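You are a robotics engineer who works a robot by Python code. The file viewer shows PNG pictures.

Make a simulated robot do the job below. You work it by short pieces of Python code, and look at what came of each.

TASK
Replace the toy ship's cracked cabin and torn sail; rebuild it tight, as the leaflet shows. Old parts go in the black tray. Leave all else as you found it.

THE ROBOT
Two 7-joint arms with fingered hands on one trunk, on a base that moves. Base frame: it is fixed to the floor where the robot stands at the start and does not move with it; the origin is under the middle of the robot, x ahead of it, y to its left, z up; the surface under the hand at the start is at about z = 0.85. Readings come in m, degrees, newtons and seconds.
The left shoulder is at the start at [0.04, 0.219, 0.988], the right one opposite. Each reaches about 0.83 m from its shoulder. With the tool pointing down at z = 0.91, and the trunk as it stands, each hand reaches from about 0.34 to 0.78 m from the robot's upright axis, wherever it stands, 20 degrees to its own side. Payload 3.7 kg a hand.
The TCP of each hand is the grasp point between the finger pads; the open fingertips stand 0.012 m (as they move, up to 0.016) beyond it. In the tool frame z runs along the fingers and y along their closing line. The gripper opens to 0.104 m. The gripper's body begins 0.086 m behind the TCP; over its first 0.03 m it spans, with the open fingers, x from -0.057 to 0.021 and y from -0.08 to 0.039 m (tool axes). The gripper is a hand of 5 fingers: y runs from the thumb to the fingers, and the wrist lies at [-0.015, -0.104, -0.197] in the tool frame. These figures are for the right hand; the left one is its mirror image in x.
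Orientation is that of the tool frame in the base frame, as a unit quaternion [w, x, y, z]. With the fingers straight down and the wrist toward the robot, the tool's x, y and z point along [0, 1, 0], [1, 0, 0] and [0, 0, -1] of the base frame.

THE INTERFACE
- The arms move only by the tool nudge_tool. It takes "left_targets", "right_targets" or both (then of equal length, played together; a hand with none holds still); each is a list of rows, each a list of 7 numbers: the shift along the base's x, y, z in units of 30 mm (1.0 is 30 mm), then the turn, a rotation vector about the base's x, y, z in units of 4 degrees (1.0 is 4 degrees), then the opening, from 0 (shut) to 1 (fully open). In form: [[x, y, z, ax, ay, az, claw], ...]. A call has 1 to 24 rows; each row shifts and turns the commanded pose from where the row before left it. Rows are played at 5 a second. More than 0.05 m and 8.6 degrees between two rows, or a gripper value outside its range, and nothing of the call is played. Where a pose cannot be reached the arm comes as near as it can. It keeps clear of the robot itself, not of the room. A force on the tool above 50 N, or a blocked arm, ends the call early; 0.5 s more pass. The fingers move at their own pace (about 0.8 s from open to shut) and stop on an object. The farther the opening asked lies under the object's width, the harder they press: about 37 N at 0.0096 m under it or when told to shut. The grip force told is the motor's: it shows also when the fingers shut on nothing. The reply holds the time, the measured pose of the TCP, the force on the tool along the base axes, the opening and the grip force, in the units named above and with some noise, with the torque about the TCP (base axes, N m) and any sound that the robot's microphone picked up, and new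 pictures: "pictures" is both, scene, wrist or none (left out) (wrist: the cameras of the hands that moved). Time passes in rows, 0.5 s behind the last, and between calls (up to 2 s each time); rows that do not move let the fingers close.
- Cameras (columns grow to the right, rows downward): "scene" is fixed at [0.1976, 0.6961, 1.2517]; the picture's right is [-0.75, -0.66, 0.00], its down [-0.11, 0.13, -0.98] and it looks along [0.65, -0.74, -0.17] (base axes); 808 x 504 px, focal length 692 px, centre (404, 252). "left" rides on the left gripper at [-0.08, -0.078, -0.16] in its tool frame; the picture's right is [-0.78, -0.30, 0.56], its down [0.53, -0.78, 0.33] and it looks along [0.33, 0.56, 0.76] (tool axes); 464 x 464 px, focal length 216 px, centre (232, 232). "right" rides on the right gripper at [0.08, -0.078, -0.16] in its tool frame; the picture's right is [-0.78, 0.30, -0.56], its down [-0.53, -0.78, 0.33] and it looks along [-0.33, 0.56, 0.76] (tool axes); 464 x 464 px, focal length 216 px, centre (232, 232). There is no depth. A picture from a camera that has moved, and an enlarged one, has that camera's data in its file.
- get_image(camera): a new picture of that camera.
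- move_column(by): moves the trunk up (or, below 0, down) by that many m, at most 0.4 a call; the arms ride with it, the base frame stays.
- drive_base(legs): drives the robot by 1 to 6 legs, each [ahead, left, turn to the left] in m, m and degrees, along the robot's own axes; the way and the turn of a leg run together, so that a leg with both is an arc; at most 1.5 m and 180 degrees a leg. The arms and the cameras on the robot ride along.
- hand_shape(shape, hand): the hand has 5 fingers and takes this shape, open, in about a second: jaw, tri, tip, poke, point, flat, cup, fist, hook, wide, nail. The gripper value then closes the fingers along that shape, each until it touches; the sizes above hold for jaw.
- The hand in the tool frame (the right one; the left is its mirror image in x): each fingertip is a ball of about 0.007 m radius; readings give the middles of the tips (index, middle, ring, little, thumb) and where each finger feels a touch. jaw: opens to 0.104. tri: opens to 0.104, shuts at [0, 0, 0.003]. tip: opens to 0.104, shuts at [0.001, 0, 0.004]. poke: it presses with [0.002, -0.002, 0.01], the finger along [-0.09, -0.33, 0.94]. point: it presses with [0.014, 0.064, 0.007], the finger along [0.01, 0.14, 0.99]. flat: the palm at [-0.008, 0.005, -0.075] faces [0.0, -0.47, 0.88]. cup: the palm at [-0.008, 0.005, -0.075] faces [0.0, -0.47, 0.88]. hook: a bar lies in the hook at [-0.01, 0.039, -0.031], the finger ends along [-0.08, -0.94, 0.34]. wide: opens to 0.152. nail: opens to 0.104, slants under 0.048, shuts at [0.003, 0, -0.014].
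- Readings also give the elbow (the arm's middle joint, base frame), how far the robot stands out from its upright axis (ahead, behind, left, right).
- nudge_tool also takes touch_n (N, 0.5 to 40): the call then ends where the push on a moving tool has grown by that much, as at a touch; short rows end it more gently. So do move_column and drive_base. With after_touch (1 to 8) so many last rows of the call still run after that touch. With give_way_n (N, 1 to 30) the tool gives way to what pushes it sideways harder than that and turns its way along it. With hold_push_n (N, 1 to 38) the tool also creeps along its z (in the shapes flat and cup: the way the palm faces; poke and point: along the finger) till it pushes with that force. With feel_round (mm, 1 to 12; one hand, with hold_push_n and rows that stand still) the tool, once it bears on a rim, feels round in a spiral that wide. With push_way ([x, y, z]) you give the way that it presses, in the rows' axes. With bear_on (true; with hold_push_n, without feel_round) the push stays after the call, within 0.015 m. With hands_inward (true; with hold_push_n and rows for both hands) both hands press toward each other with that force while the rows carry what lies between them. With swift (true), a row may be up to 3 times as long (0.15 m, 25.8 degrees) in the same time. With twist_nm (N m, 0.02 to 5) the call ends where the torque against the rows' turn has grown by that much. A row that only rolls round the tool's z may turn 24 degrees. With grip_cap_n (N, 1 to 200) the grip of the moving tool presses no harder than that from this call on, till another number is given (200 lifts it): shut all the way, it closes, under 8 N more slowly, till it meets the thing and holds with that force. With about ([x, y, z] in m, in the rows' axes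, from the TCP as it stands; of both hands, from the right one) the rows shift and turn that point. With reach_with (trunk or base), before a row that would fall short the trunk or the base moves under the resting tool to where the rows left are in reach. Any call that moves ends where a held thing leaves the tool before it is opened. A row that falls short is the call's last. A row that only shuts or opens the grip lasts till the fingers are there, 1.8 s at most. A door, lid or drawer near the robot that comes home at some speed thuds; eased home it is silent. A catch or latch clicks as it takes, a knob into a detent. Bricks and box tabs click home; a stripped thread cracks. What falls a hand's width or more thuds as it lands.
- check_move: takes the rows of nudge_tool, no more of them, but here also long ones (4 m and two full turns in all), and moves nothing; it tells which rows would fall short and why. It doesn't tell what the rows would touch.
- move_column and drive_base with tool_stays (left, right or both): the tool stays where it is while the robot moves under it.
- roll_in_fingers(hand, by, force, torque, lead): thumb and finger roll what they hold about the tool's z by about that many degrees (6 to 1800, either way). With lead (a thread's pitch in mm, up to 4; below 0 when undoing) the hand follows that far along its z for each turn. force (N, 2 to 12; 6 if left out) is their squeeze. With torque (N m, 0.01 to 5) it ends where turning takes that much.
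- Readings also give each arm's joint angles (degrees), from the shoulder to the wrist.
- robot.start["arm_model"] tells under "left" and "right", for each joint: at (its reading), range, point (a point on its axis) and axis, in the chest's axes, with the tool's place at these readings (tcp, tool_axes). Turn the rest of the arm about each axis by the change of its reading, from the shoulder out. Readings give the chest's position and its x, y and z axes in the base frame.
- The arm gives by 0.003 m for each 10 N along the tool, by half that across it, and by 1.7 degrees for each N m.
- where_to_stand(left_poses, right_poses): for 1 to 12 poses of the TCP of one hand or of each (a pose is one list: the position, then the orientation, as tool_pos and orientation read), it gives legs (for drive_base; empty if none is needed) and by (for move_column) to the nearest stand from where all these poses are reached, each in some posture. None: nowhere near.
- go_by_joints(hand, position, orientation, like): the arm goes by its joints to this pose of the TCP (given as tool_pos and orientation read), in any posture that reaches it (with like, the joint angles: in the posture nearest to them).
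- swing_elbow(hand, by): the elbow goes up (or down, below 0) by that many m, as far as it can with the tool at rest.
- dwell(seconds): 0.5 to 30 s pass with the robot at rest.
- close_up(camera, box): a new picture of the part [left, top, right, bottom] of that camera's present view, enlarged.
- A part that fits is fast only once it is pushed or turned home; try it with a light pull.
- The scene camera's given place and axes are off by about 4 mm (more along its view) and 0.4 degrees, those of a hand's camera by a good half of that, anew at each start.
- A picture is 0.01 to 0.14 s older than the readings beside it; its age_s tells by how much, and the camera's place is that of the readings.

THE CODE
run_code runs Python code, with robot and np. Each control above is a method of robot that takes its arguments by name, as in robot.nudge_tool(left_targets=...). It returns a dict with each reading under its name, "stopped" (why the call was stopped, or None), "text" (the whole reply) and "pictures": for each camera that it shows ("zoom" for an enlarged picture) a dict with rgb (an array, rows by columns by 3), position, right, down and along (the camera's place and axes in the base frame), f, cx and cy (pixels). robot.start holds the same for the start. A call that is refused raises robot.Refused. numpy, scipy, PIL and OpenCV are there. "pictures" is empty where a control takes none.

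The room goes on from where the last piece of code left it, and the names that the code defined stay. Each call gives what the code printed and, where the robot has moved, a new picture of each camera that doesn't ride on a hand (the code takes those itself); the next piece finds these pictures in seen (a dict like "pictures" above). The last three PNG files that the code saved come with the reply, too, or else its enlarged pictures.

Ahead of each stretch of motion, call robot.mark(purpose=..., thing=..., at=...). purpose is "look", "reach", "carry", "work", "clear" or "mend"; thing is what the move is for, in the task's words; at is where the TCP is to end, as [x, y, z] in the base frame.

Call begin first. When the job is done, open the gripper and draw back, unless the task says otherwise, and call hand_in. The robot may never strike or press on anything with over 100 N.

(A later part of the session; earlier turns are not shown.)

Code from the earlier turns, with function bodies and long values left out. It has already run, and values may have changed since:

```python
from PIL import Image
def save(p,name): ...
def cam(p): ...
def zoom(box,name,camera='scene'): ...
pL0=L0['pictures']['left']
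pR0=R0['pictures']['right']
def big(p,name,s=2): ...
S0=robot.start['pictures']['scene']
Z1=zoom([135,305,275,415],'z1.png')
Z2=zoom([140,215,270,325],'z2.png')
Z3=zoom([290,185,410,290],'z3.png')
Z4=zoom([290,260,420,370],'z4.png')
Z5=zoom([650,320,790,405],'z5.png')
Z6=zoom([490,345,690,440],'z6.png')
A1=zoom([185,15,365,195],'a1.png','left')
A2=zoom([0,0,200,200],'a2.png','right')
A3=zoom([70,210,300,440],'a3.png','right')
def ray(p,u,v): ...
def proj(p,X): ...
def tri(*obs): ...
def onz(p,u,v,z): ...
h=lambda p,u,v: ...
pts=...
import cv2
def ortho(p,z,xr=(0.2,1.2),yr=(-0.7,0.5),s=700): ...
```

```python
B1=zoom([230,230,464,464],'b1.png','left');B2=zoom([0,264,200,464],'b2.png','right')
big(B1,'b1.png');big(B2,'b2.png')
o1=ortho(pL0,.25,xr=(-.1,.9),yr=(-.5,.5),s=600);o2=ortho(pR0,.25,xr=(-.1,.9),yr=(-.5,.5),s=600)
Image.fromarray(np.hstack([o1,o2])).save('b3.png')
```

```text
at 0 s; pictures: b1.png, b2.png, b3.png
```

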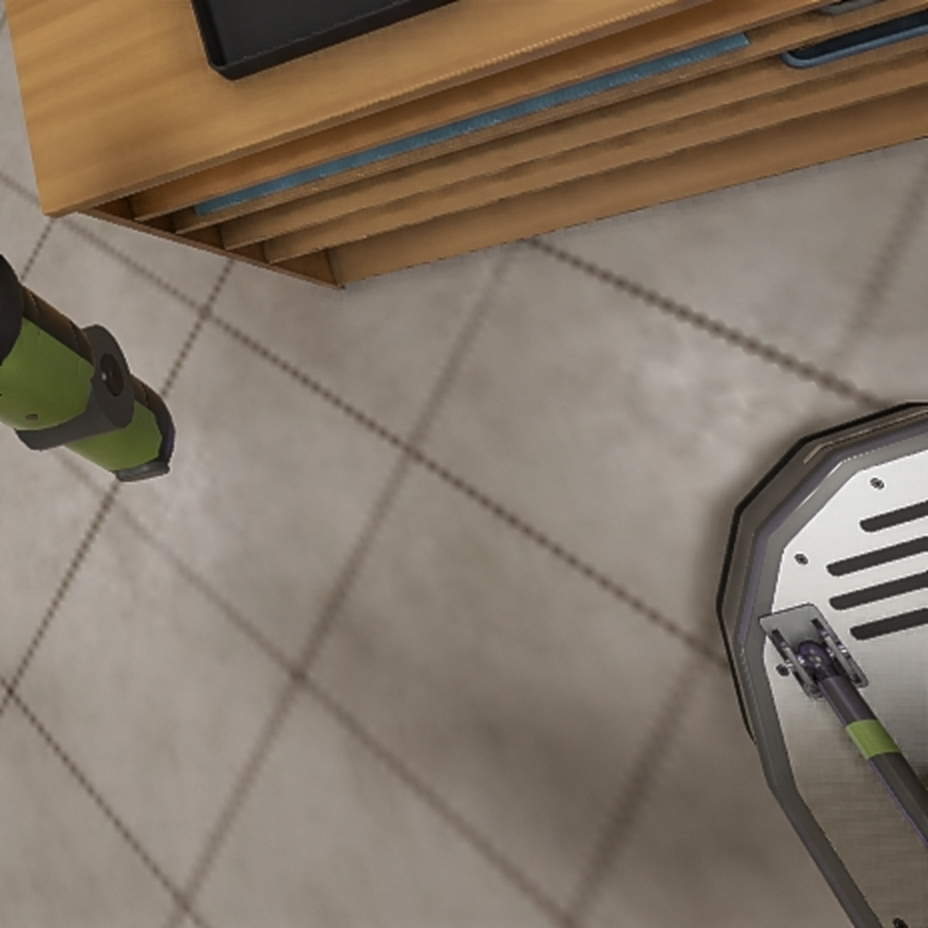

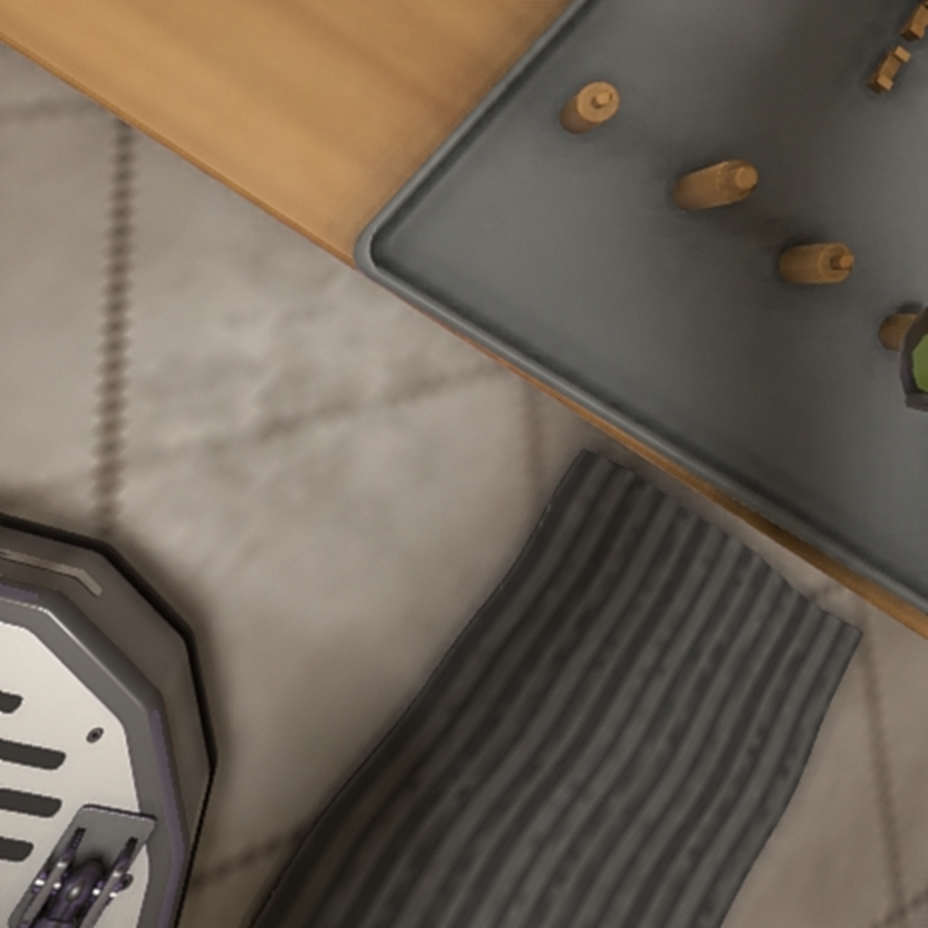

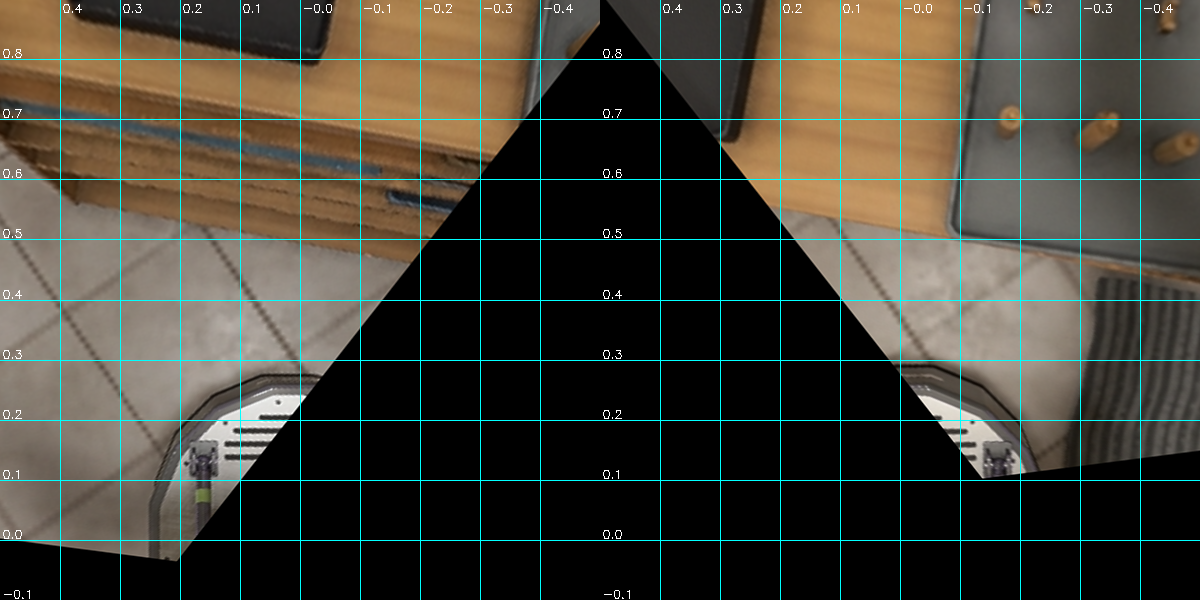

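```python
from scipy.spatial.transform import Rotation as Rot
from scipy.optimize import least_squares
def q2R(q): return Rot.from_quat([q[1],q[2],q[3],q[0]]).as_matrix()
def R2q(R):
    q=Rot.from_matrix(R).as_quat(); return [float(q[3]),float(q[0]),float(q[1]),float(q[2])]
def rv(v): return Rot.from_rotvec(v).as_matrix()
def Rz(d): return rv([0,0,np.radians(d)])
def Rx(d): return rv([np.radians(d),0,0])
def Ry(d): return rv([0,np.radians(d),0])
AM=robot.start['arm_model']
def fk(hand,q):
    m=AM[hand]; R=np.eye(3);t=np.zeros(3);pts=[]
    for i in range(7):
        a=np.array(m['axis'][i]);a=a/np.linalg.norm(a);p=np.array(m['point'][i])
        pts.append(R@p+t)
        Ri=rv(a*np.radians(q[i]-m['at'][i])); t=t+R@(p-Ri@p); R=R@Ri
    return R@np.array(m['tcp'])+t,R@np.array(m['tool_axes']).T,np.array(pts)
for hnd in('left','right'):
    for q in([0,0,0,2,0,0,0],[0,0,0,90,0,0,0]):
        p,R,P=fk(hnd,q);print(hnd,q,p,'\n',R,'\n',P[[1,3,5]])
more={'main cap top':[(S0,277.5,168),h(A1,196,158)],
'main hole':[(Z4,72,488),h(A1,456,619),h(A2,511,443)],
'barrel near':[(Z4,228,404),h(A1,521,573),h(A2,545,488)],
'barrel far':[(Z4,152,367),h(A1,499,523),h(A2,615,457)],
'red yard near':[(Z4,238,92),h(A1,409,510),h(A2,425,232)],
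'yellow yard near':[(Z3,208,69),h(A1,289,292)],
'orange yard near':[(Z2,474,211),h(A1,152,577)],
'blue sail corner':[(Z4,526,312),h(A1,679,488),h(A2,645,621)],
'red sail corner':[(Z4,263,361),h(A1,487,615),h(A2,430,428)],
'green sail corner':[(Z3,525,360),h(A1,613,296),h(A2,729,438)],
'deck stern near':[(Z1,210,464),h(A1,229,812),h(A2,98,131)],
}
for k,o in more.items(): print(k,*tri(*o))
pts.update(more)
```

```text
left [0, 0, 0, 2, 0, 0, 0] [ 0.0223  0.2041 -0.8313] 
 [[ 0.0002  0.8199 -0.5725]
 [ 1.      0.0002  0.0005]
 [ 0.0005 -0.5725 -0.8199]] 
 [[ 0.0385  0.2187  0.0007]
 [ 0.059   0.2188 -0.3165]
 [ 0.0496  0.219  -0.6098]]
left [0, 0, 0, 90, 0, 0, 0] [ 0.5722  0.2039 -0.3711] 
 [[-0.0001  0.6008  0.7994]
 [ 1.     -0.0004  0.0005]
 [ 0.0006  0.7994 -0.6008]] 
 [[ 0.0385  0.2187  0.0007]
 [ 0.059   0.2188 -0.3165]
 [ 0.3517  0.2189 -0.3361]]
right [0, 0, 0, 2, 0, 0, 0] [ 0.0225 -0.2041 -0.8313] 
 [[ 0.0002  0.82   -0.5724]
 [ 1.      0.0001  0.0004]
 [ 0.0004 -0.5724 -0.82  ]] 
 [[ 0.0385 -0.2196  0.0006]
 [ 0.059  -0.2194 -0.3166]
 [ 0.0498 -0.2192 -0.6099]]
right [0, 0, 0, 90, 0, 0, 0] [ 0.5721 -0.2043 -0.3711] 
 [[ 0.0001  0.6007  0.7995]
 [ 1.     -0.0005  0.0003]
 [ 0.0006  0.7995 -0.6007]] 
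 [[ 0.0385 -0.2196  0.0006]
 [ 0.059  -0.2194 -0.3166]
 [ 0.3518 -0.2194 -0.3361]]
main cap top [0.9216 0.1174 1.1979] [np.float64(5.5), np.float64(5.5)]
main hole [0.9147 0.124  0.931 ] [np.float64(4.7), np.float64(3.0), np.float64(2.3)]
barrel near [0.8819 0.0886 0.9553] [np.float64(6.1), np.float64(4.8), np.float64(3.5)]
barrel far [0.9262 0.0807 0.9557] [np.float64(6.0), np.float64(5.1), np.float64(3.0)]
red yard near [0.838  0.1228 1.0621] [np.float64(5.1), np.float64(3.1), np.float64(3.0)]
yellow yard near [0.8608 0.1174 1.1618] [np.float64(4.4), np.float64(4.4)]
orange yard near [0.8884 0.2337 1.0961] [np.float64(3.9), np.float64(3.9)]
blue sail corner [0.8303 0.0157 0.9785] [np.float64(4.4), np.float64(3.0), np.float64(2.5)]
red sail corner [0.8381 0.1162 0.9849] [np.float64(4.0), np.float64(3.1), np.float64(2.1)]
green sail corner [0.8444 0.0126 1.0719] [np.float64(4.9), np.float64(3.6), np.float64(2.5)]
deck stern near [0.9124 0.3017 0.9294] [np.float64(6.4), np.float64(6.9), np.float64(3.1)]
at 0 s; pictures: none, as the robot has not moved
```

```python
for p in (S0,Z1,Z2,Z3,Z4,Z5,Z6): p['cam']='scene'
for p in (pL0,A1,B1): p['cam']='left'
for p in (pR0,A2,A3,B2): p['cam']='right'
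CAL={'scene':np.zeros(6),'left':np.zeros(6),'right':np.zeros(6)}
def camRt(p,c=None):
    c=CAL[p['cam']] if c is None else c
    R=np.array([p['right'],p['down'],p['along']]).T
    U,_,Vt=np.linalg.svd(R);R=U@Vt
    return R@rv(c[3:6]),np.array(p['position'])+R@c[:3]
def ray(p,u,v):
    R,t=camRt(p);d=R@np.array([(u-p['cx'])/p['f'],(v-p['cy'])/p['f'],1]);return t,d/np.linalg.norm(d)
def proj(p,X,c=None):
    R,t=camRt(p,c);d=(np.array(X)-t)@R
    return np.stack([p['cx']+p['f']*d[...,0]/d[...,2],p['cy']+p['f']*d[...,1]/d[...,2]],-1)
def tri(*obs):
    A=np.zeros((3,3));b=np.zeros(3)
    rs=[ray(*o[:3]) for o in obs]
    for o,d in rs:
        M=np.eye(3)-np.outer(d,d);A+=M;b+=M@o
    X=np.linalg.solve(A,b)
    return X,[float(round(1000*np.linalg.norm(np.cross(X-o,d)),1)) for o,d in rs]
def pkey(p): return (p['cam'],)+tuple(np.round(p['position'],2))+tuple(np.round(p['along'],2))
def bundle(pts,extra=None,sig_px=1.5,verbose=True):
    names=list(pts);cams=['scene','left','right']
    keys=sorted({pkey(o[0]) for n in names for o in pts[n] if o[0]['cam']!='scene'})
    X0=np.array([tri(*pts[n])[0] for n in names])
    pri={'scene':[.004,.004,.008]+[np.radians(.4)]*3,'left':[.0025,.0025,.004]+[np.radians(.25)]*3};pri['right']=pri['left']
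    ps=np.array([.0003]*3+[np.radians(.05)]*3)
    nk=len(keys)
    groups={}
    for i,n in enumerate(names):
        for o in pts[n]: groups.setdefault(id(o[0]),[o[0],[],[]]); groups[id(o[0])][1].append(i); groups[id(o[0])][2].append(o[1:3])
    def res(x):
        C={c:x[6*i:6*i+6]*pri[c] for i,c in enumerate(cams)}
        K={k:x[18+6*i:24+6*i]*ps for i,k in enumerate(keys)}
        X=X0+x[18+6*nk:].reshape(-1,3)*.001
        r=[x[:18+6*nk]]
        for p,ii,uv in groups.values():
            c=C[p['cam']]+(K[pkey(p)] if p['cam']!='scene' else 0)
            s=sig_px*(1.5 if p['cam']=='scene' and p['f']>1000 else 0.7)
            r.append(((proj(p,X[ii],c)-np.array(uv))/s).ravel())
        if extra: r.append(np.array(extra(dict(zip(names,X)),C)))
        return np.concatenate(r)
    x0=np.concatenate([CAL[c]/pri[c] for c in cams]+[np.zeros(6*nk+3*len(names))])
    s=least_squares(res,x0,loss='soft_l1',f_scale=2.)
    for i,c in enumerate(cams): CAL[c]=s.x[6*i:6*i+6]*pri[c]
    X=X0+s.x[18+6*nk:].reshape(-1,3)*.001
    cov=np.linalg.inv(s.jac.T@s.jac);sd=np.sqrt(np.diag(cov))
    if verbose:
        for i,c in enumerate(cams): print(c,CAL[c][:3]*1000,np.degrees(CAL[c][3:]),'sd',sd[6*i:6*i+3]*np.array(pri[c][:3])*1000,np.degrees(sd[6*i+3:6*i+6]*pri[c][3:]))
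        print('rms',np.sqrt(np.mean(s.fun**2)))
    return dict(zip(names,X)),dict(zip(names,sd[18+6*nk:].reshape(-1,3)))
TA=-10.0
T=lambda X:Rz(-TA)@np.array(X)   # base -> table axes
Bf=lambda U:Rz(TA)@np.array(U)   # table axes -> base
P,SD=bundle(pts)
for k in P: print('%-22s'%k,P[k],T(P[k]),SD[k].round(1),tri(*pts[k])[1])
Z7=zoom([430,0,700,200],'z7.png');Z7['cam']='scene'
```

```text
scene [1.4481 1.4658 6.181 ] [-0.2454  0.1791 -0.0352] sd [3.2176 3.3126 5.9827] [0.2243 0.1964 0.2049]
left [-0.6602  1.6343 -0.2374] [-0.0133 -0.1747 -0.0844] sd [2.0912 2.2456 2.5803] [0.1955 0.1954 0.1867]
right [ 1.2609 -0.8565  0.7572] [-0.1361  0.0255  0.0658] sd [2.3634 2.0793 2.8915] [0.2017 0.2019 0.1751]
rms 0.7919826747566954
fore cap top           [0.893  0.0237 1.158 ] [0.8753 0.1784 1.158 ] [5.1 2.5 3.4] [1.4, 2.4, 1.3]
miz cap top            [0.9365 0.2366 1.1319] [0.8811 0.3956 1.1319] [5.5 3.  3.6] [1.1, 1.1]
lantern top            [0.9383 0.2745 1.0169] [0.8763 0.4333 1.0169] [5.6 3.3 4.4] [1.2, 1.2]
funnel top             [0.9283 0.2042 1.0077] [0.8787 0.3623 1.0077] [5.3 2.9 4.4] [0.4, 0.5, 0.3]
roof c near-stern      [0.9159 0.2984 0.9846] [0.8501 0.453  0.9846] [5.4 3.4 4.5] [0.5, 0.5]
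roof c near-bow        [0.8962 0.1904 0.9835] [0.8495 0.3432 0.9835] [5.  2.8 4.5] [1.3, 2.4, 1.1]
red c near-bow top     [0.8935 0.1777 0.9552] [0.8491 0.3302 0.9552] [5.1 2.8 4.7] [3.0, 5.6, 2.6]
red c near-bow bot     [0.8946 0.1778 0.9304] [0.8501 0.3305 0.9304] [5.1 2.8 4.9] [0.6, 1.0, 0.4]
red c near-stern bot   [0.9158 0.2932 0.9307] [0.851  0.4478 0.9307] [5.5 3.5 5. ] [0.8, 0.8]
miz hole               [0.9356 0.2391 0.9844] [0.8799 0.3979 0.9844] [5.4 3.1 4.6] [1.2, 1.7, 0.6]
green hole             [ 0.889  -0.0089  0.9491] [0.8771 0.1456 0.9491] [5.2 2.8 4.9] [0.6, 1.0, 0.7]
green c                [0.8721 0.0522 0.9493] [0.8498 0.2028 0.9493] [4.9 2.7 4.8] [0.6, 1.3, 0.7]
bowsprit               [ 0.8712 -0.097   0.9525] [0.8748 0.0558 0.9525] [5.1 3.2 5. ] [0.3, 0.7, 0.5]
green yard near        [0.8457 0.0186 1.1203] [0.8297 0.1652 1.1203] [4.6 2.5 3.5] [0.6, 0.3, 0.4]
blue yard near         [0.8313 0.0211 1.0433] [0.815  0.1651 1.0433] [4.5 2.5 4. ] [0.3, 0.5, 0.3]
new sail hole          [ 0.5391 -0.3671  0.934 ] [ 0.5947 -0.2679  0.934 ] [3.2 5.  5. ] [0.1, 0.1]
new cab mid hole       [ 0.4893 -0.4712  0.8808] [ 0.5637 -0.3791  0.8808] [3.3 6.1 5.6] [0.1, 0.1]
new cab hole2          [ 0.4841 -0.5054  0.8808] [ 0.5645 -0.4136  0.8808] [3.4 6.5 5.7] [0.2, 0.2]
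peg1 top               [ 0.5759 -0.1301  0.9113] [ 0.5897 -0.0281  0.9113] [3.  3.2 4.8] [0.5, 0.5]
peg2 top               [ 0.5666 -0.1894  0.9383] [ 0.5909 -0.0881  0.9383] [3.  3.5 4.7] [0.3, 0.3]
peg3 top               [ 0.5577 -0.2489  0.9184] [ 0.5924 -0.1482  0.9184] [3.1 4.  5. ] [0.2, 0.2]
new yard near          [ 0.4759 -0.3725  0.9227] [ 0.5333 -0.2842  0.9227] [3. 5. 5.] [0.3, 0.3]
new cab corner         [ 0.4693 -0.4176  0.8805] [ 0.5347 -0.3298  0.8805] [3.2 5.5 5.5] [0.0, 0.0]
main cap top           [0.9151 0.1189 1.1959] [0.8806 0.276  1.1959] [5.6 2.6 3.3] [0.7, 0.7]
main hole              [0.914  0.1228 0.9291] [0.8788 0.2796 0.9291] [5.3 2.8 5. ] [1.0, 1.7, 1.0]
barrel near            [0.8821 0.088  0.9531] [0.8535 0.2399 0.9531] [5.  2.7 4.8] [0.7, 0.9, 0.9]
barrel far             [0.9262 0.0799 0.9536] [0.8983 0.2395 0.9536] [5.4 2.7 4.9] [0.4, 0.7, 0.4]
red yard near          [0.8379 0.1217 1.06  ] [0.804  0.2654 1.06  ] [4.5 2.5 3.8] [0.4, 1.0, 0.7]
yellow yard near       [0.8557 0.1188 1.1602] [0.8221 0.2656 1.1602] [4.7 2.5 3.2] [0.1, 0.1]
orange yard near       [0.8819 0.2344 1.0954] [0.8278 0.384  1.0954] [4.9 2.9 3.6] [0.6, 0.6]
blue sail corner       [0.8306 0.0148 0.9757] [0.8154 0.1588 0.9757] [4.6 2.6 4.5] [0.8, 1.0, 0.2]
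red sail corner        [0.8377 0.1154 0.9827] [0.805  0.2591 0.9827] [4.5 2.6 4.4] [1.3, 1.0, 0.5]
green sail corner      [0.8448 0.0116 1.0694] [0.8299 0.1582 1.0694] [4.6 2.5 3.9] [0.5, 0.4, 0.1]
deck stern near        [0.9114 0.3014 0.929 ] [0.8453 0.4551 0.929 ] [5.3 3.4 5. ] [1.0, 2.1, 1.2]
at 0 s; pictures: z7.png
```

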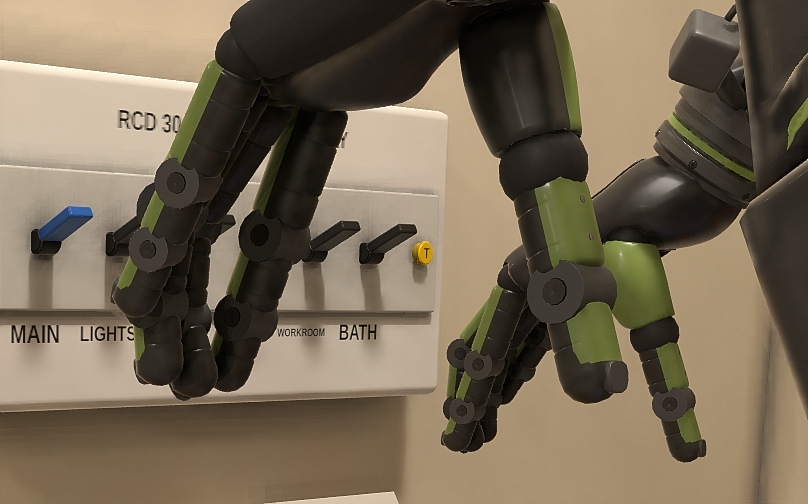

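```python
del pts['red c near-bow top']
print('main switch',T(tri((S0,437,84),h(pR0,730,72))[0]),'box corner',T(tri((S0,390,164),h(pR0,567,152))[0]),'leaflet top',T(tri((S0,394,209),h(pR0,512,224))[0]))
R0_=np.array([[0,1,0],[1,0,0],[0,0,-1.]])
def ik(hand,p,R,q0,w=0.02):
    m=AM[hand];lo,hi=np.array(m['range']).T
    def f(q):
        pp,RR,_=fk(hand,q)
        return np.concatenate([(pp-p)*1000,np.degrees(Rot.from_matrix(RR@R.T).as_rotvec())*3,w*(q-q0)])
    s=least_squares(f,np.clip(q0,lo+1,hi-1),bounds=(lo,hi),max_nfev=60)
    return s.x,np.linalg.norm(s.fun[:6])
def chest(stand,pU,RU):
    u,v,hd,z=stand
    return Rz(-hd)@(np.array(pU)-[u,v,z]),Rz(-hd)@RU
# left hand horizontal from the stern: tool z=-v, y=+u, x = y cross z = -Z
RLm=np.array([[0,1,0],[0,0,-1],[-1,0,0.]]);print(np.linalg.det(RLm))
poses=[('right','lantern',[.879,.433,1.0],R0_),('right','funnel',[.879,.362,1.0],R0_),('right','red',[.879,.40,.94],R0_),
('right','park',[.66,.45,.86],R0_),('right','tray',[.64,.27,.87],R0_),('right','newcab',[.564,-.375,.87],R0_),('right','newsail',[.595,-.268,.925],Rx(25)@R0_),
('right','cap',[.877,.178,1.17],R0_),('right','bluesail',[.877,.178,1.045],Rx(25)@R0_),('right','bluesail hi',[.877,.178,1.18],Rx(25)@R0_),
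('left','mast',[.879,.40,1.065],Rz(15)@RLm),('left','mast up',[.879,.40,1.16],Rz(15)@RLm),('left','green',[.877,.178,1.125],R0_)]
seed={'right':np.array([60,30,-60,60,-60,60,-60.]),'left':np.array([60,30,-40,60,40,0,0.])}
for st in([.215,.30,15,1.19],[.215,.28,10,1.19],[.215,.33,10,1.19],[.215,.28,20,1.19]):
    print(st)
    for hn,nm,p,R in poses:
        pc,Rc=chest(st,p,R);wr=pc+Rc@np.array([-.015*(1 if hn=='right' else -1),-.104,-.197])
        q,e=ik(hn,pc,Rc,seed[hn])
        print('  %-6s %-12s'%(hn,nm),'d=%.3f'%np.linalg.norm(wr-np.array(AM[hn]['point'][1])),q.round(0),round(e,1))
```

```text
main switch [ 0.9139 -0.027   1.3161] box corner [0.9721 0.0226 1.192 ] leaflet top [0.9636 0.0191 1.1159]
1.0
[0.215, 0.3, 15, 1.19]
  right  lantern      d=0.565 [  96.    5. -102.   52. -113.   69. -111.] 0.0
  right  funnel       d=0.528 [  95.   19.  -99.   68. -117.   71. -109.] 0.0
  right  red          d=0.550 [  91.   11. -103.   60. -119.   65. -106.] 0.0
  right  park         d=0.439 [  84.    6. -109.   96. -133.   85.  -65.] 0.0
  right  tray         d=0.302 [  73.   42.  -99.  128. -149.   92.  -74.] 0.0
  right  newcab       d=0.525 [  17.  109.  -94.   69. -142.  -37. -108.] 0.0
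  right  newsail      d=0.506 [ 109.  128. -107.   98.  -90.   56. -172.] 66.3
  right  cap          d=0.501 [ 106.   43.  -82.   78. -110.   86. -133.] 0.0
  right  bluesail     d=0.465 [  79.   58.  -69.   89. -108.   59. -125.] 0.0
  right  bluesail hi  d=0.492 [  95.   53.  -67.   81. -101.   75. -129.] 0.0
  left   mast         d=0.552 [ 49.   2. -26.  59.  90. -34.  25.] 0.0
  left   mast up      d=0.536 [ 58.   6. -32.  65.  81. -34.  48.] 0.0
  left   green        d=0.677 [103. -23. -90.  38.  71. -57.  53.] 58.0
[0.215, 0.28, 10, 1.19]
  right  lantern      d=0.596 [  95.  -10. -103.   34. -108.   65. -119.] 0.0
  right  funnel       d=0.557 [  96.    7. -101.   56. -113.   67. -113.] 0.0
  right  red          d=0.580 [  90.   -2. -105.   45. -114.   62. -112.] 0.0
  right  park         d=0.470 [  85.   -3. -110.   87. -130.   81.  -68.] 0.0
  right  tray         d=0.331 [  78.   31. -103.  122. -145.   90.  -73.] 0.0
  right  newcab       d=0.506 [  10.  110.  -78.   76. -150.  -30. -103.] 0.0
  right  newsail      d=0.488 [ 116.  122. -113.   99.  -90.   57. -172.] 55.0
  right  cap          d=0.522 [ 108.   33.  -86.   71. -108.   82. -133.] 0.0
  right  bluesail     d=0.483 [  83.   48.  -74.   83. -109.   58. -124.] 0.0
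  right  bluesail hi  d=0.508 [  98.   43.  -71.   75. -101.   72. -129.] 0.0
  left   mast         d=0.535 [ 47.  11. -26.  66.  92. -33.  29.] 0.0
  left   mast up      d=0.518 [ 56.  16. -31.  72.  82. -33.  51.] 0.0
  left   green        d=0.651 [104. -23. -90.  29.  74. -63.  47.] 32.6
[0.215, 0.33, 10, 1.19]
  right  lantern      d=0.568 [  96.    2. -102.   51. -112.   67. -114.] 0.0
  right  funnel       d=0.534 [  95.   16.  -99.   66. -116.   68. -113.] 0.0
  right  red          d=0.554 [  90.    8. -103.   58. -118.   63. -109.] 0.0
  right  park         d=0.432 [  84.    6. -109.   98. -135.   84.  -68.] 0.0
  right  tray         d=0.306 [  72.   42.  -98.  128. -149.   89.  -79.] 0.0
  right  newcab       d=0.552 [   9.  103.  -77.   59. -157.  -40.  -96.] 0.0
  right  newsail      d=0.533 [ 111.  119. -110.   93.  -90.   55. -172.] 72.4
  right  cap          d=0.515 [ 106.   39.  -84.   73. -108.   83. -137.] 0.0
  right  bluesail     d=0.484 [  80.   53.  -70.   83. -105.   58. -132.] 0.0
  right  bluesail hi  d=0.510 [  96.   48.  -68.   75.  -99.   73. -135.] 0.0
  left   mast         d=0.532 [ 47.   8. -31.  67.  86. -27.  36.] 0.0
  left   mast up      d=0.515 [ 55.  10. -32.  73.  72. -32.  59.] 0.0
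  left   green        d=0.676 [103. -23. -90.  35.  70. -59.  55.] 54.2
[0.215, 0.28, 20, 1.19]
  right  lantern      d=0.558 [  96.   10. -102.   56. -114.   71. -107.] 0.0
  right  funnel       d=0.519 [  95.   24.  -98.   72. -119.   73. -106.] 0.0
  right  red          d=0.541 [  91.   16. -103.   63. -120.   67. -103.] 0.0
  right  park         d=0.438 [  84.    8. -109.   96. -132.   87.  -63.] 0.0
  right  tray         d=0.296 [  72.   43.  -99.  130. -148.   95.  -70.] 0.0
  right  newcab       d=0.510 [  25.  113. -107.   74. -133.  -38. -115.] 0.0
  right  newsail      d=0.490 [ 106.  135. -104.  102.  -90.   57. -172.] 64.6
  right  cap          d=0.486 [ 105.   49.  -80.   82. -112.   90. -130.] 0.0
  right  bluesail     d=0.448 [  76.   64.  -66.   94. -110.   60. -121.] 0.0
  right  bluesail hi  d=0.475 [  93.   58.  -64.   86. -103.   77. -126.] 0.0
  left   mast         d=0.573 [ 53.  -5. -22.  49.  92. -39.  16.] 0.0
  left   mast up      d=0.557 [ 61.  -0. -29.  57.  86. -38.  37.] 0.0
  left   green        d=0.683 [103. -23. -90.  42.  71. -54.  53.] 67.1
at 0 s; pictures: none, as the robot has not moved
```

```python
LOG=[]
def st(r,show=True):
    global LAST
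    LAST=r; LOG.append({k:v for k,v in r.items() if k not in('pictures',)})
    if show: print(r['text'])
    return r
robot.mark(purpose='reach',thing='rear mast of the toy ship',at=[float(x) for x in Bf([.879,.40,1.065])])
r=st(robot.move_column(by=0.2,tool_stays='left'))
if r['stopped'] is None:
    tgt=Bf([.212,.30,0]); a=np.radians(1.0)
    leg=Rz(-1.0)@tgt
    r=st(robot.drive_base(legs=[[float(leg[0]),float(leg[1]),2.0]]))
def grab(c):
    r=robot.get_image(camera=c);p=r['pictures'][c];p['cam']=c;return p
pL1=grab('left');pR1=grab('right');big(pL1,'L.png');big(pR1,'R.png')
```

```text
clock: 3.5
left_tool_pos: [0.4448, 0.2388, 1.2365]
left_orientation: [0.0, 0.707, 0.708, -0.002]
left_wrist_force: [-0.6, 0.5, 0.1]
left_ft_torque: [0.0, 0.02, -0.03]
left_finger_gap: 0.1036
left_grip_force: 0.1
left_shape: jaw
left_fingertips: [[-0.0064, 0.0585, 0.0024], [0.0113, 0.0585, 0.0037], [0.0281, 0.0607, -0.0003], [0.0431, 0.0571, -0.0191], [-0.0003, -0.0594, 0.0022]]
left_joint angles: [116.6, 55.4, -73.0, 108.8, 87.2, -99.9, 52.4]
left_elbow: [0.2135, 0.4696, 1.2815]
right_tool_pos: [0.5652, -0.1719, 1.3908]
right_orientation: [-0.001, 0.707, 0.708, 0.0]
right_wrist_force: [0.0, -0.4, 0.1]
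right_ft_torque: [-0.01, 0.01, -0.02]
right_finger_gap: 0.1037
right_grip_force: 0.1
right_shape: jaw
right_fingertips: [[0.0058, 0.0583, 0.0028], [-0.0112, 0.0583, 0.0046], [-0.0279, 0.059, -0.0009], [-0.0427, 0.0569, -0.0193], [-0.0001, -0.0593, 0.0018]]
right_joint angles: [129.1, 17.7, -76.6, 44.6, -98.7, 101.2, -153.8]
right_elbow: [0.2777, -0.2944, 1.3829]
trunk travel left (down, up): [-0.425, 0.046]
robot x, y, heading: [-0.0, -0.0021, -0.1]
stands out: [0.641, 0.326, 0.543, 0.367]
chest position: [0.0029, 0.0007, 1.1865]
chest axes: [[1.0, 0.0, -0.0024], [0.0, 1.0, -0.0007], [0.0024, 0.0007, 1.0]]
clock: 6.4
left_tool_pos: [0.6976, 0.5197, 1.2374]
left_orientation: [-0.001, 0.693, 0.721, -0.003]
left_wrist_force: [-0.3, -0.1, -0.3]
left_ft_torque: [-0.02, 0.0, 0.01]
left_finger_gap: 0.1036
left_grip_force: 0.1
left_shape: jaw
left_fingertips: [[-0.0064, 0.0585, 0.0024], [0.0113, 0.0585, 0.0037], [0.0281, 0.0607, -0.0003], [0.0431, 0.0571, -0.0191], [-0.0003, -0.0594, 0.0022]]
left_joint angles: [116.7, 55.3, -73.0, 108.6, 87.2, -99.9, 52.3]
left_elbow: [0.4581, 0.7407, 1.2787]
right_tool_pos: [0.836, 0.1146, 1.3896]
right_orientation: [0.0, 0.694, 0.72, -0.002]
right_wrist_force: [0.0, -0.1, 0.4]
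right_ft_torque: [0.02, 0.0, 0.01]
right_finger_gap: 0.1037
right_grip_force: 0.0
right_shape: jaw
right_fingertips: [[0.0058, 0.0583, 0.0028], [-0.0112, 0.0583, 0.0046], [-0.0279, 0.059, -0.0009], [-0.0427, 0.0569, -0.0193], [-0.0001, -0.0593, 0.0018]]
right_joint angles: [129.1, 17.5, -76.7, 44.3, -98.7, 101.2, -153.9]
right_elbow: [0.55, -0.0217, 1.3861]
trunk travel left (down, up): [-0.424, 0.047]
robot x, y, heading: [0.26, 0.2656, 2.3]
stands out: [0.642, 0.326, 0.543, 0.365]
chest position: [0.2661, 0.2638, 1.1865]
chest axes: [[0.9993, 0.038, -0.0032], [-0.038, 0.9993, -0.0016], [0.0031, 0.0017, 1.0]]
at 6 s; pictures: scene, L.png, R.png
```

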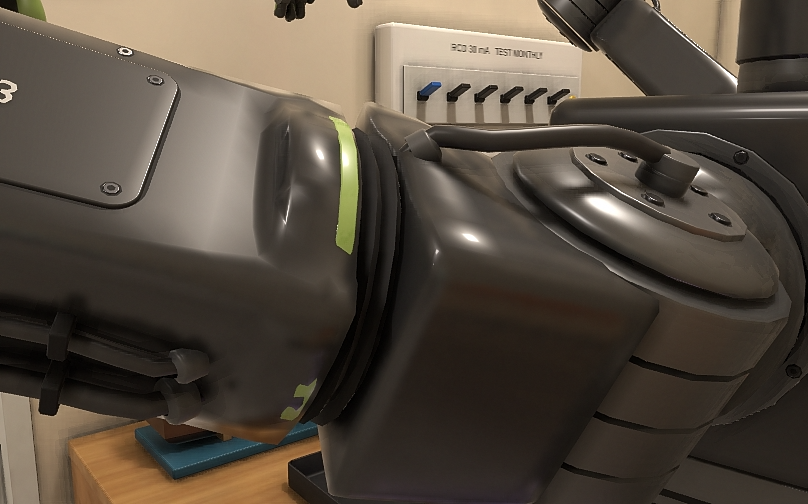

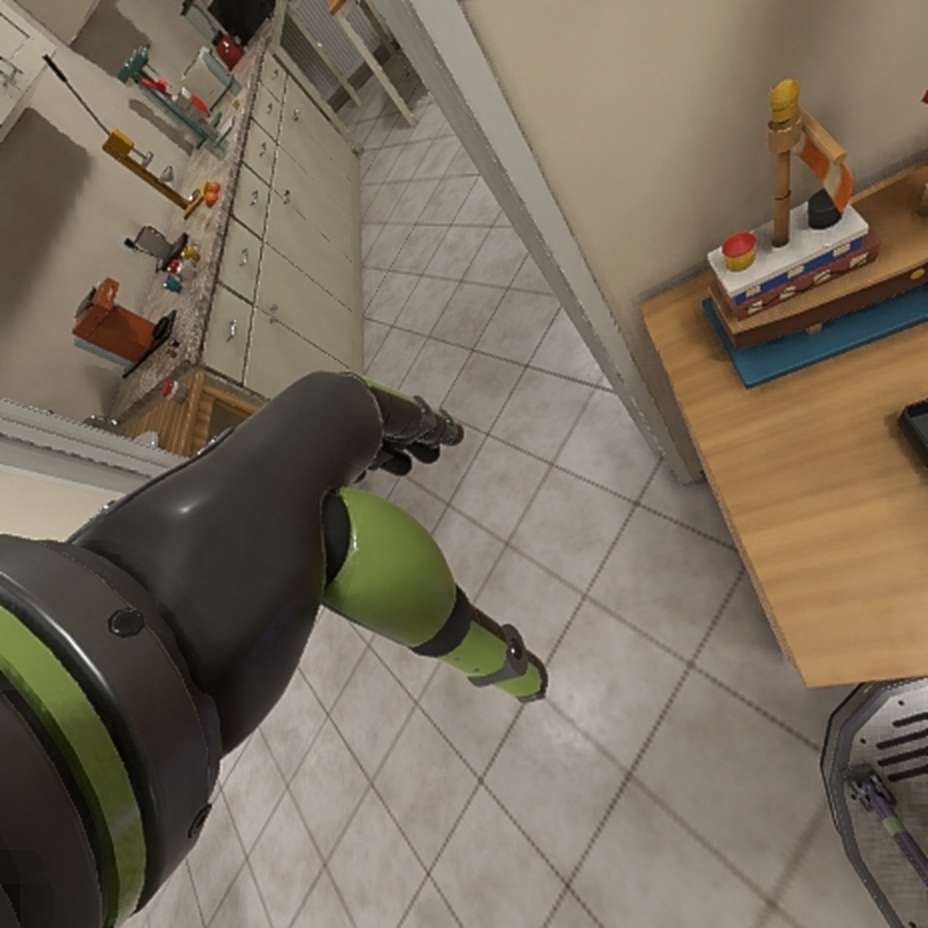

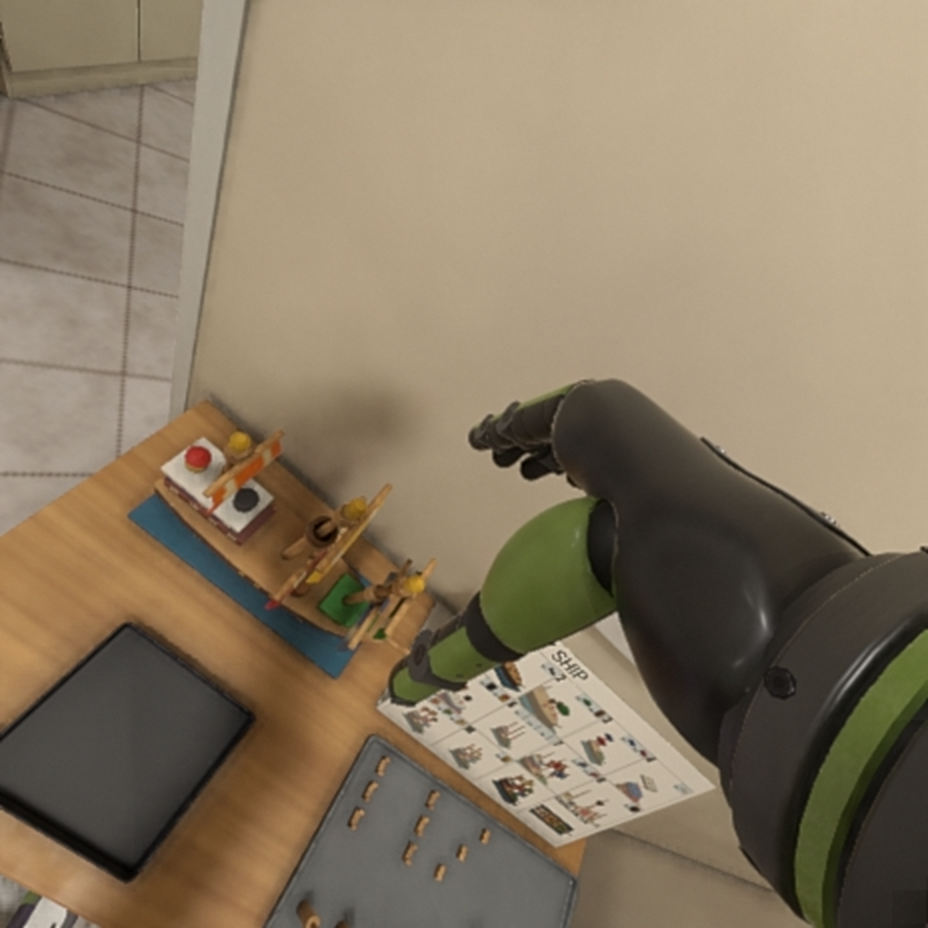

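```python
def zoom(box,name,camera='scene',s=2):
    r=robot.close_up(camera=camera,box=[float(b) for b in box]); p=r['pictures']['zoom']; p['cam']=camera
    big(p,name,1 if camera=='scene' else s); return p
C1=zoom([345,85,445,185],'c1.png','left');C2=zoom([60,195,160,295],'c2.png','right');C3=zoom([128,235,228,335],'c3.png','right')
```

```text
at 6 s; pictures: c1.png, c2.png, c3.png
```

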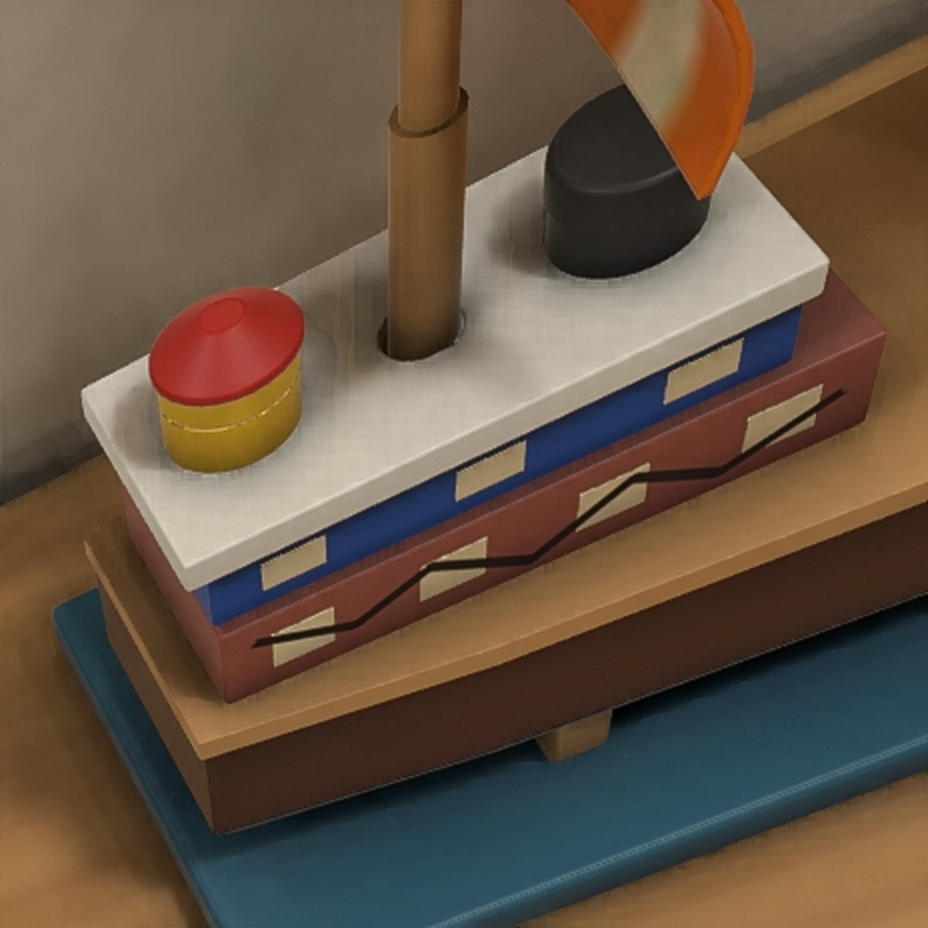

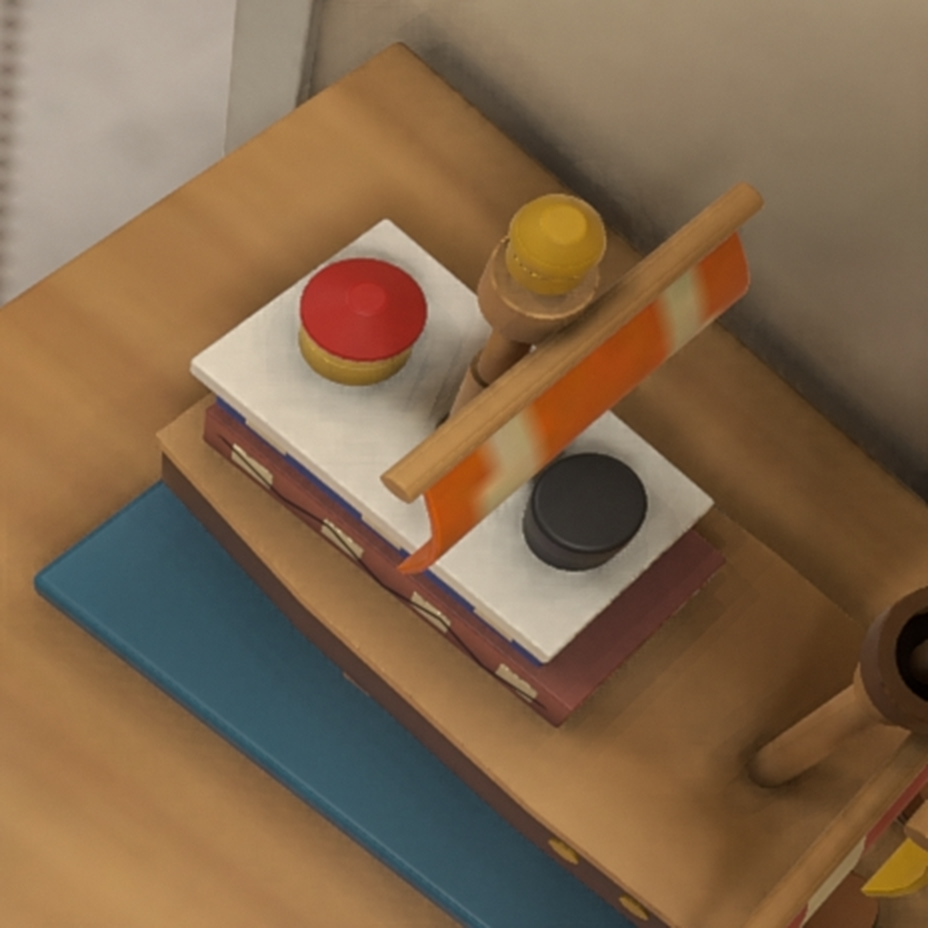

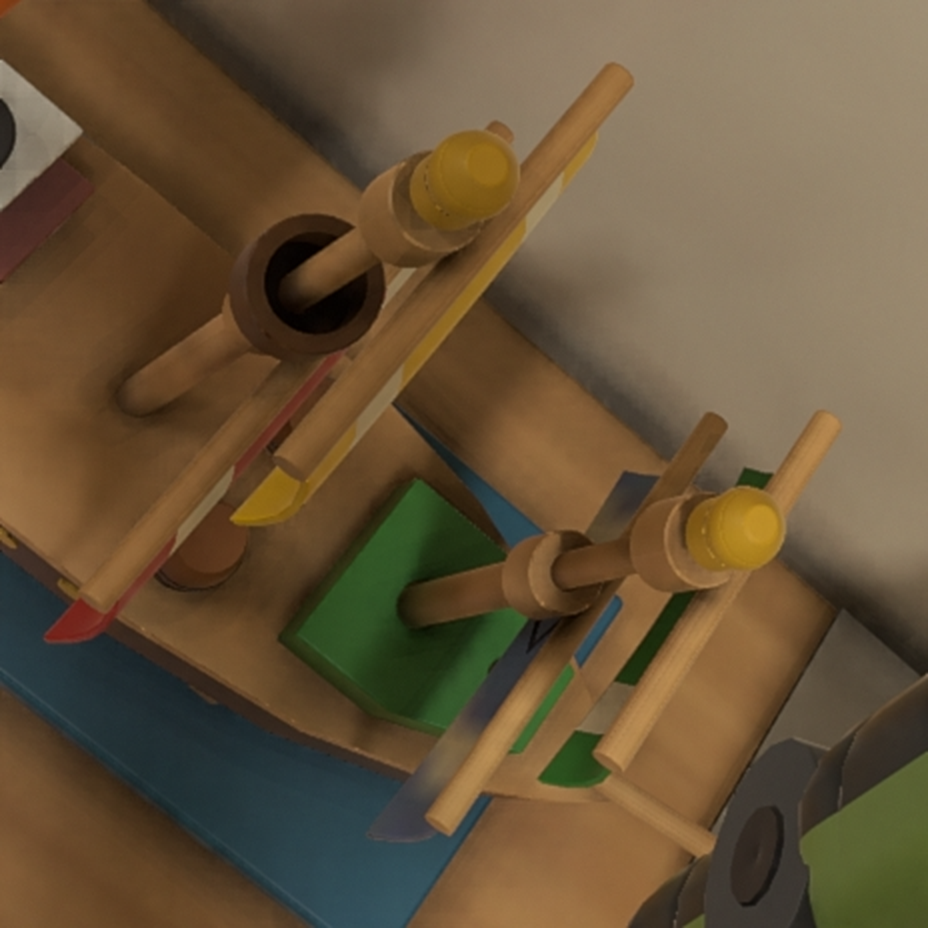

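```python
C4=zoom([358,32,438,112],'c4.png','left')
```

```text
at 6 s; pictures: c4.png
```

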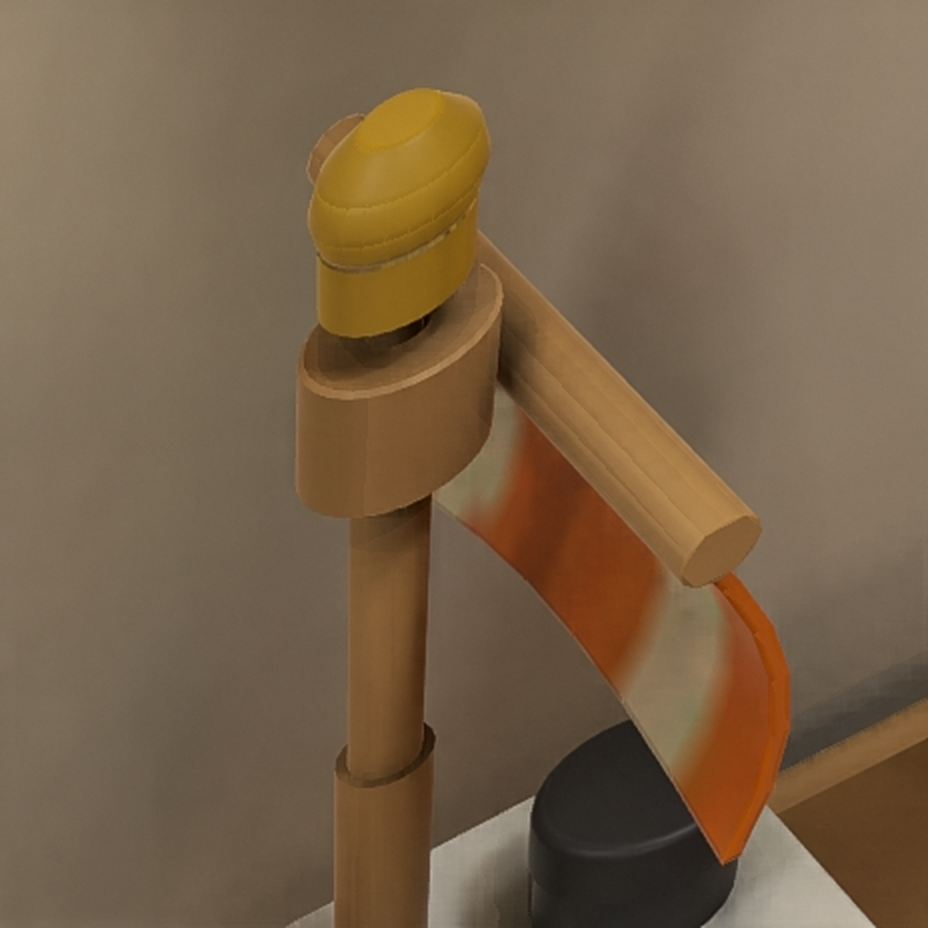

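```python
def add(d):
    for k,v in d.items(): pts.setdefault(k,[]).extend(v)
add({
'miz cap top':[h(C4,400,118),h(C2,564,223)],
'lantern top':[h(C1,223,314),h(C2,367,298)],
'funnel top':[h(C2,590,501)],
'roof c near-stern':[h(C1,187,566),h(C2,193,364)],
'roof c near-bow':[h(C1,827,260),h(C2,547,658)],
'roof c far-stern':[(Z1,125,191),h(C1,84,392),h(C2,386,220)],
'roof c far-bow':[(Z1,533,133),h(C2,713,501),h(C3,83,131),h(A1,308,587)],
'red c near-bow bot':[h(C1,864,419)],
'red c near-bow top':[(Z1,645,257),h(C1,885,333),h(A2,367,320),h(C2,571,708)],
'red c near-stern bot':[h(C1,229,703)],
'red c near-stern top':[(Z1,225,352),h(C1,221,631)],
'red c far-bow top':[h(C2,725,559),h(C3,94,181),h(A1,354,607)],
'miz hole':[h(C1,422,332)],
'miz step':[(Z2,355,393),h(C1,428,112),h(C4,385,755)],
'miz collar top':[(Z2,345,148),h(C4,400,330),h(C2,545,278)],
'orange yard near':[h(C4,722,550),h(C2,398,487)],
'orange sail corner':[(Z2,505,409),h(C4,727,863),h(C1,703,198),h(C2,398,569)],
'deck stern near':[h(C1,202,744),h(C2,157,436)],
'fore cap top':[h(C3,756,525)],
'main cap top':[h(C3,488,163)],
'green yard near':[h(C3,608,760)],
'blue yard near':[h(C3,440,824)],
'yellow yard near':[h(C3,288,466)],
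'red yard near':[h(C3,93,601)],
'green sail corner':[h(C3,540,779)],
'red sail corner':[h(C3,46,638)],
'blue sail corner':[h(C3,367,836)],
'main hole':[h(C3,140,394)],
'table back left':[h(C2,400,42),h(pL1,641,303),(S0,68,438)],
})
P,SD=bundle(pts)
def show(keys=None):
    for k in (keys or P): print('%-22s'%k,T(P[k]),SD[k].round(1),tri(*pts[k])[1])
show()
```

```text
scene [2.2323 2.5251 5.9004] [-0.162   0.1548 -0.0403] sd [2.5195 3.0847 2.4567] [0.2014 0.1335 0.1196]
left [-0.6786  1.2894 -0.6719] [-0.0903 -0.0888 -0.1019] sd [1.9063 1.9699 2.3829] [0.1554 0.1252 0.1281]
right [ 1.0452 -1.0914  0.1766] [-0.1321 -0.0829  0.1033] sd [2.0119 1.8788 2.5574] [0.1199 0.1812 0.0886]
rms 0.8930464792403516
fore cap top           [0.8746 0.1788 1.1582] [2.3 2.2 2.6] [1.3, 2.9, 1.8, 0.5]
miz cap top            [0.8783 0.3963 1.1328] [2.3 2.2 2.4] [1.3, 2.1, 0.8, 1.1]
lantern top            [0.8783 0.4326 1.0166] [2.4 2.3 2.5] [1.3, 2.4, 1.2, 0.2]
funnel top             [0.8776 0.3626 1.0082] [2.4 2.3 2.6] [0.5, 1.4, 0.9, 0.2]
roof c near-stern      [0.8498 0.4523 0.9844] [2.4 2.3 2.5] [0.2, 0.4, 0.6, 1.1]
roof c near-bow        [0.8486 0.3435 0.9844] [2.4 2.3 2.5] [1.0, 3.4, 1.4, 1.6, 0.4]
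red c near-bow bot     [0.8487 0.3306 0.9312] [2.4 2.4 2.6] [0.6, 0.3, 0.4, 0.2]
red c near-stern bot   [0.8496 0.4476 0.9311] [2.6 2.4 2.7] [0.3, 0.5, 0.4]
miz hole               [0.8777 0.398  0.985 ] [2.4 2.3 2.6] [0.9, 1.2, 0.5, 0.8]
green hole             [0.8756 0.1461 0.9499] [2.6 2.5 2.8] [0.9, 1.7, 1.0]
green c                [0.8483 0.2032 0.9501] [2.5 2.4 2.7] [0.8, 2.0, 1.3]
bowsprit               [0.8733 0.0564 0.9534] [2.7 2.5 2.9] [0.2, 0.2, 0.0]
green yard near        [0.8284 0.1654 1.1208] [2.3 2.2 2.5] [0.6, 0.2, 0.8, 0.3]
blue yard near         [0.8136 0.1654 1.044 ] [2.3 2.2 2.6] [0.3, 0.1, 0.3, 0.5]
new sail hole          [ 0.5936 -0.2663  0.9351] [2.5 2.9 3. ] [0.1, 0.1]
new cab mid hole       [ 0.5626 -0.3769  0.8823] [2.6 3.4 3.3] [0.3, 0.3]
new cab hole2          [ 0.5633 -0.4112  0.8823] [2.6 3.6 3.4] [0.4, 0.4]
peg1 top               [ 0.5887 -0.0272  0.9122] [2.4 2.4 2.7] [0.4, 0.4]
peg2 top               [ 0.5899 -0.0871  0.9392] [2.4 2.4 2.8] [0.2, 0.2]
peg3 top               [ 0.5914 -0.1471  0.9194] [2.4 2.6 2.9] [0.1, 0.1]
new yard near          [ 0.5324 -0.2827  0.9238] [2.5 2.9 3. ] [0.5, 0.5]
new cab corner         [ 0.5337 -0.3279  0.8818] [2.5 3.1 3.2] [0.2, 0.2]
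main cap top           [0.878  0.2773 1.1965] [2.3 2.2 2.6] [1.1, 1.4, 0.8]
main hole              [0.8772 0.2798 0.9299] [2.5 2.4 2.7] [0.5, 1.1, 0.8, 0.9]
barrel near            [0.852  0.2402 0.9538] [2.5 2.4 2.7] [1.0, 1.5, 1.0]
barrel far             [0.8968 0.2399 0.9543] [2.6 2.4 2.7] [0.7, 1.4, 0.9]
red yard near          [0.8022 0.2655 1.0606] [2.3 2.2 2.5] [0.4, 0.5, 0.2, 0.7]
yellow yard near       [0.8219 0.2653 1.1603] [2.2 2.1 2.5] [0.2, 0.3, 0.3]
orange yard near       [0.8282 0.3833 1.0952] [2.3 2.1 2.4] [0.2, 0.6, 0.1, 0.6]
blue sail corner       [0.814  0.1594 0.9764] [2.4 2.3 2.6] [0.7, 0.7, 0.3, 0.2]
red sail corner        [0.8033 0.2596 0.9834] [2.3 2.3 2.6] [1.2, 0.4, 1.1, 0.4]
green sail corner      [0.8292 0.1586 1.0697] [2.3 2.2 2.6] [0.5, 0.5, 0.6, 0.2]
deck stern near        [0.8435 0.4555 0.9296] [2.5 2.3 2.6] [0.7, 3.6, 2.0, 1.3, 0.5]
roof c far-stern       [0.9066 0.452  0.9848] [2.5 2.3 2.6] [0.4, 0.8, 0.6]
roof c far-bow         [0.9071 0.3424 0.9809] [2.4 2.4 2.7] [5.5, 1.5, 1.2, 3.2]
red c near-bow top     [0.8488 0.3307 0.956 ] [2.4 2.3 2.6] [0.3, 0.6, 0.4, 0.6]
red c near-stern top   [0.8518 0.4469 0.9552] [2.6 2.3 2.6] [0.2, 0.2]
red c far-bow top      [0.9069 0.3306 0.9542] [2.6 2.4 3.4] [0.9, 1.1, 0.4]
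miz step               [0.8779 0.3971 1.0398] [2.5 2.3 2.6] [0.3, 0.2, 0.1]
miz collar top         [0.878  0.396  1.1058] [2.3 2.2 2.5] [0.6, 0.8, 1.4]
orange sail corner     [0.8287 0.3773 1.042 ] [2.3 2.2 2.5] [0.4, 0.4, 0.3, 0.4]
table back left        [1.001  0.525  0.8532] [3.  2.6 3.3] [0.7, 1.1, 1.3]
at 6 s; pictures: none, as the robot has not moved
```

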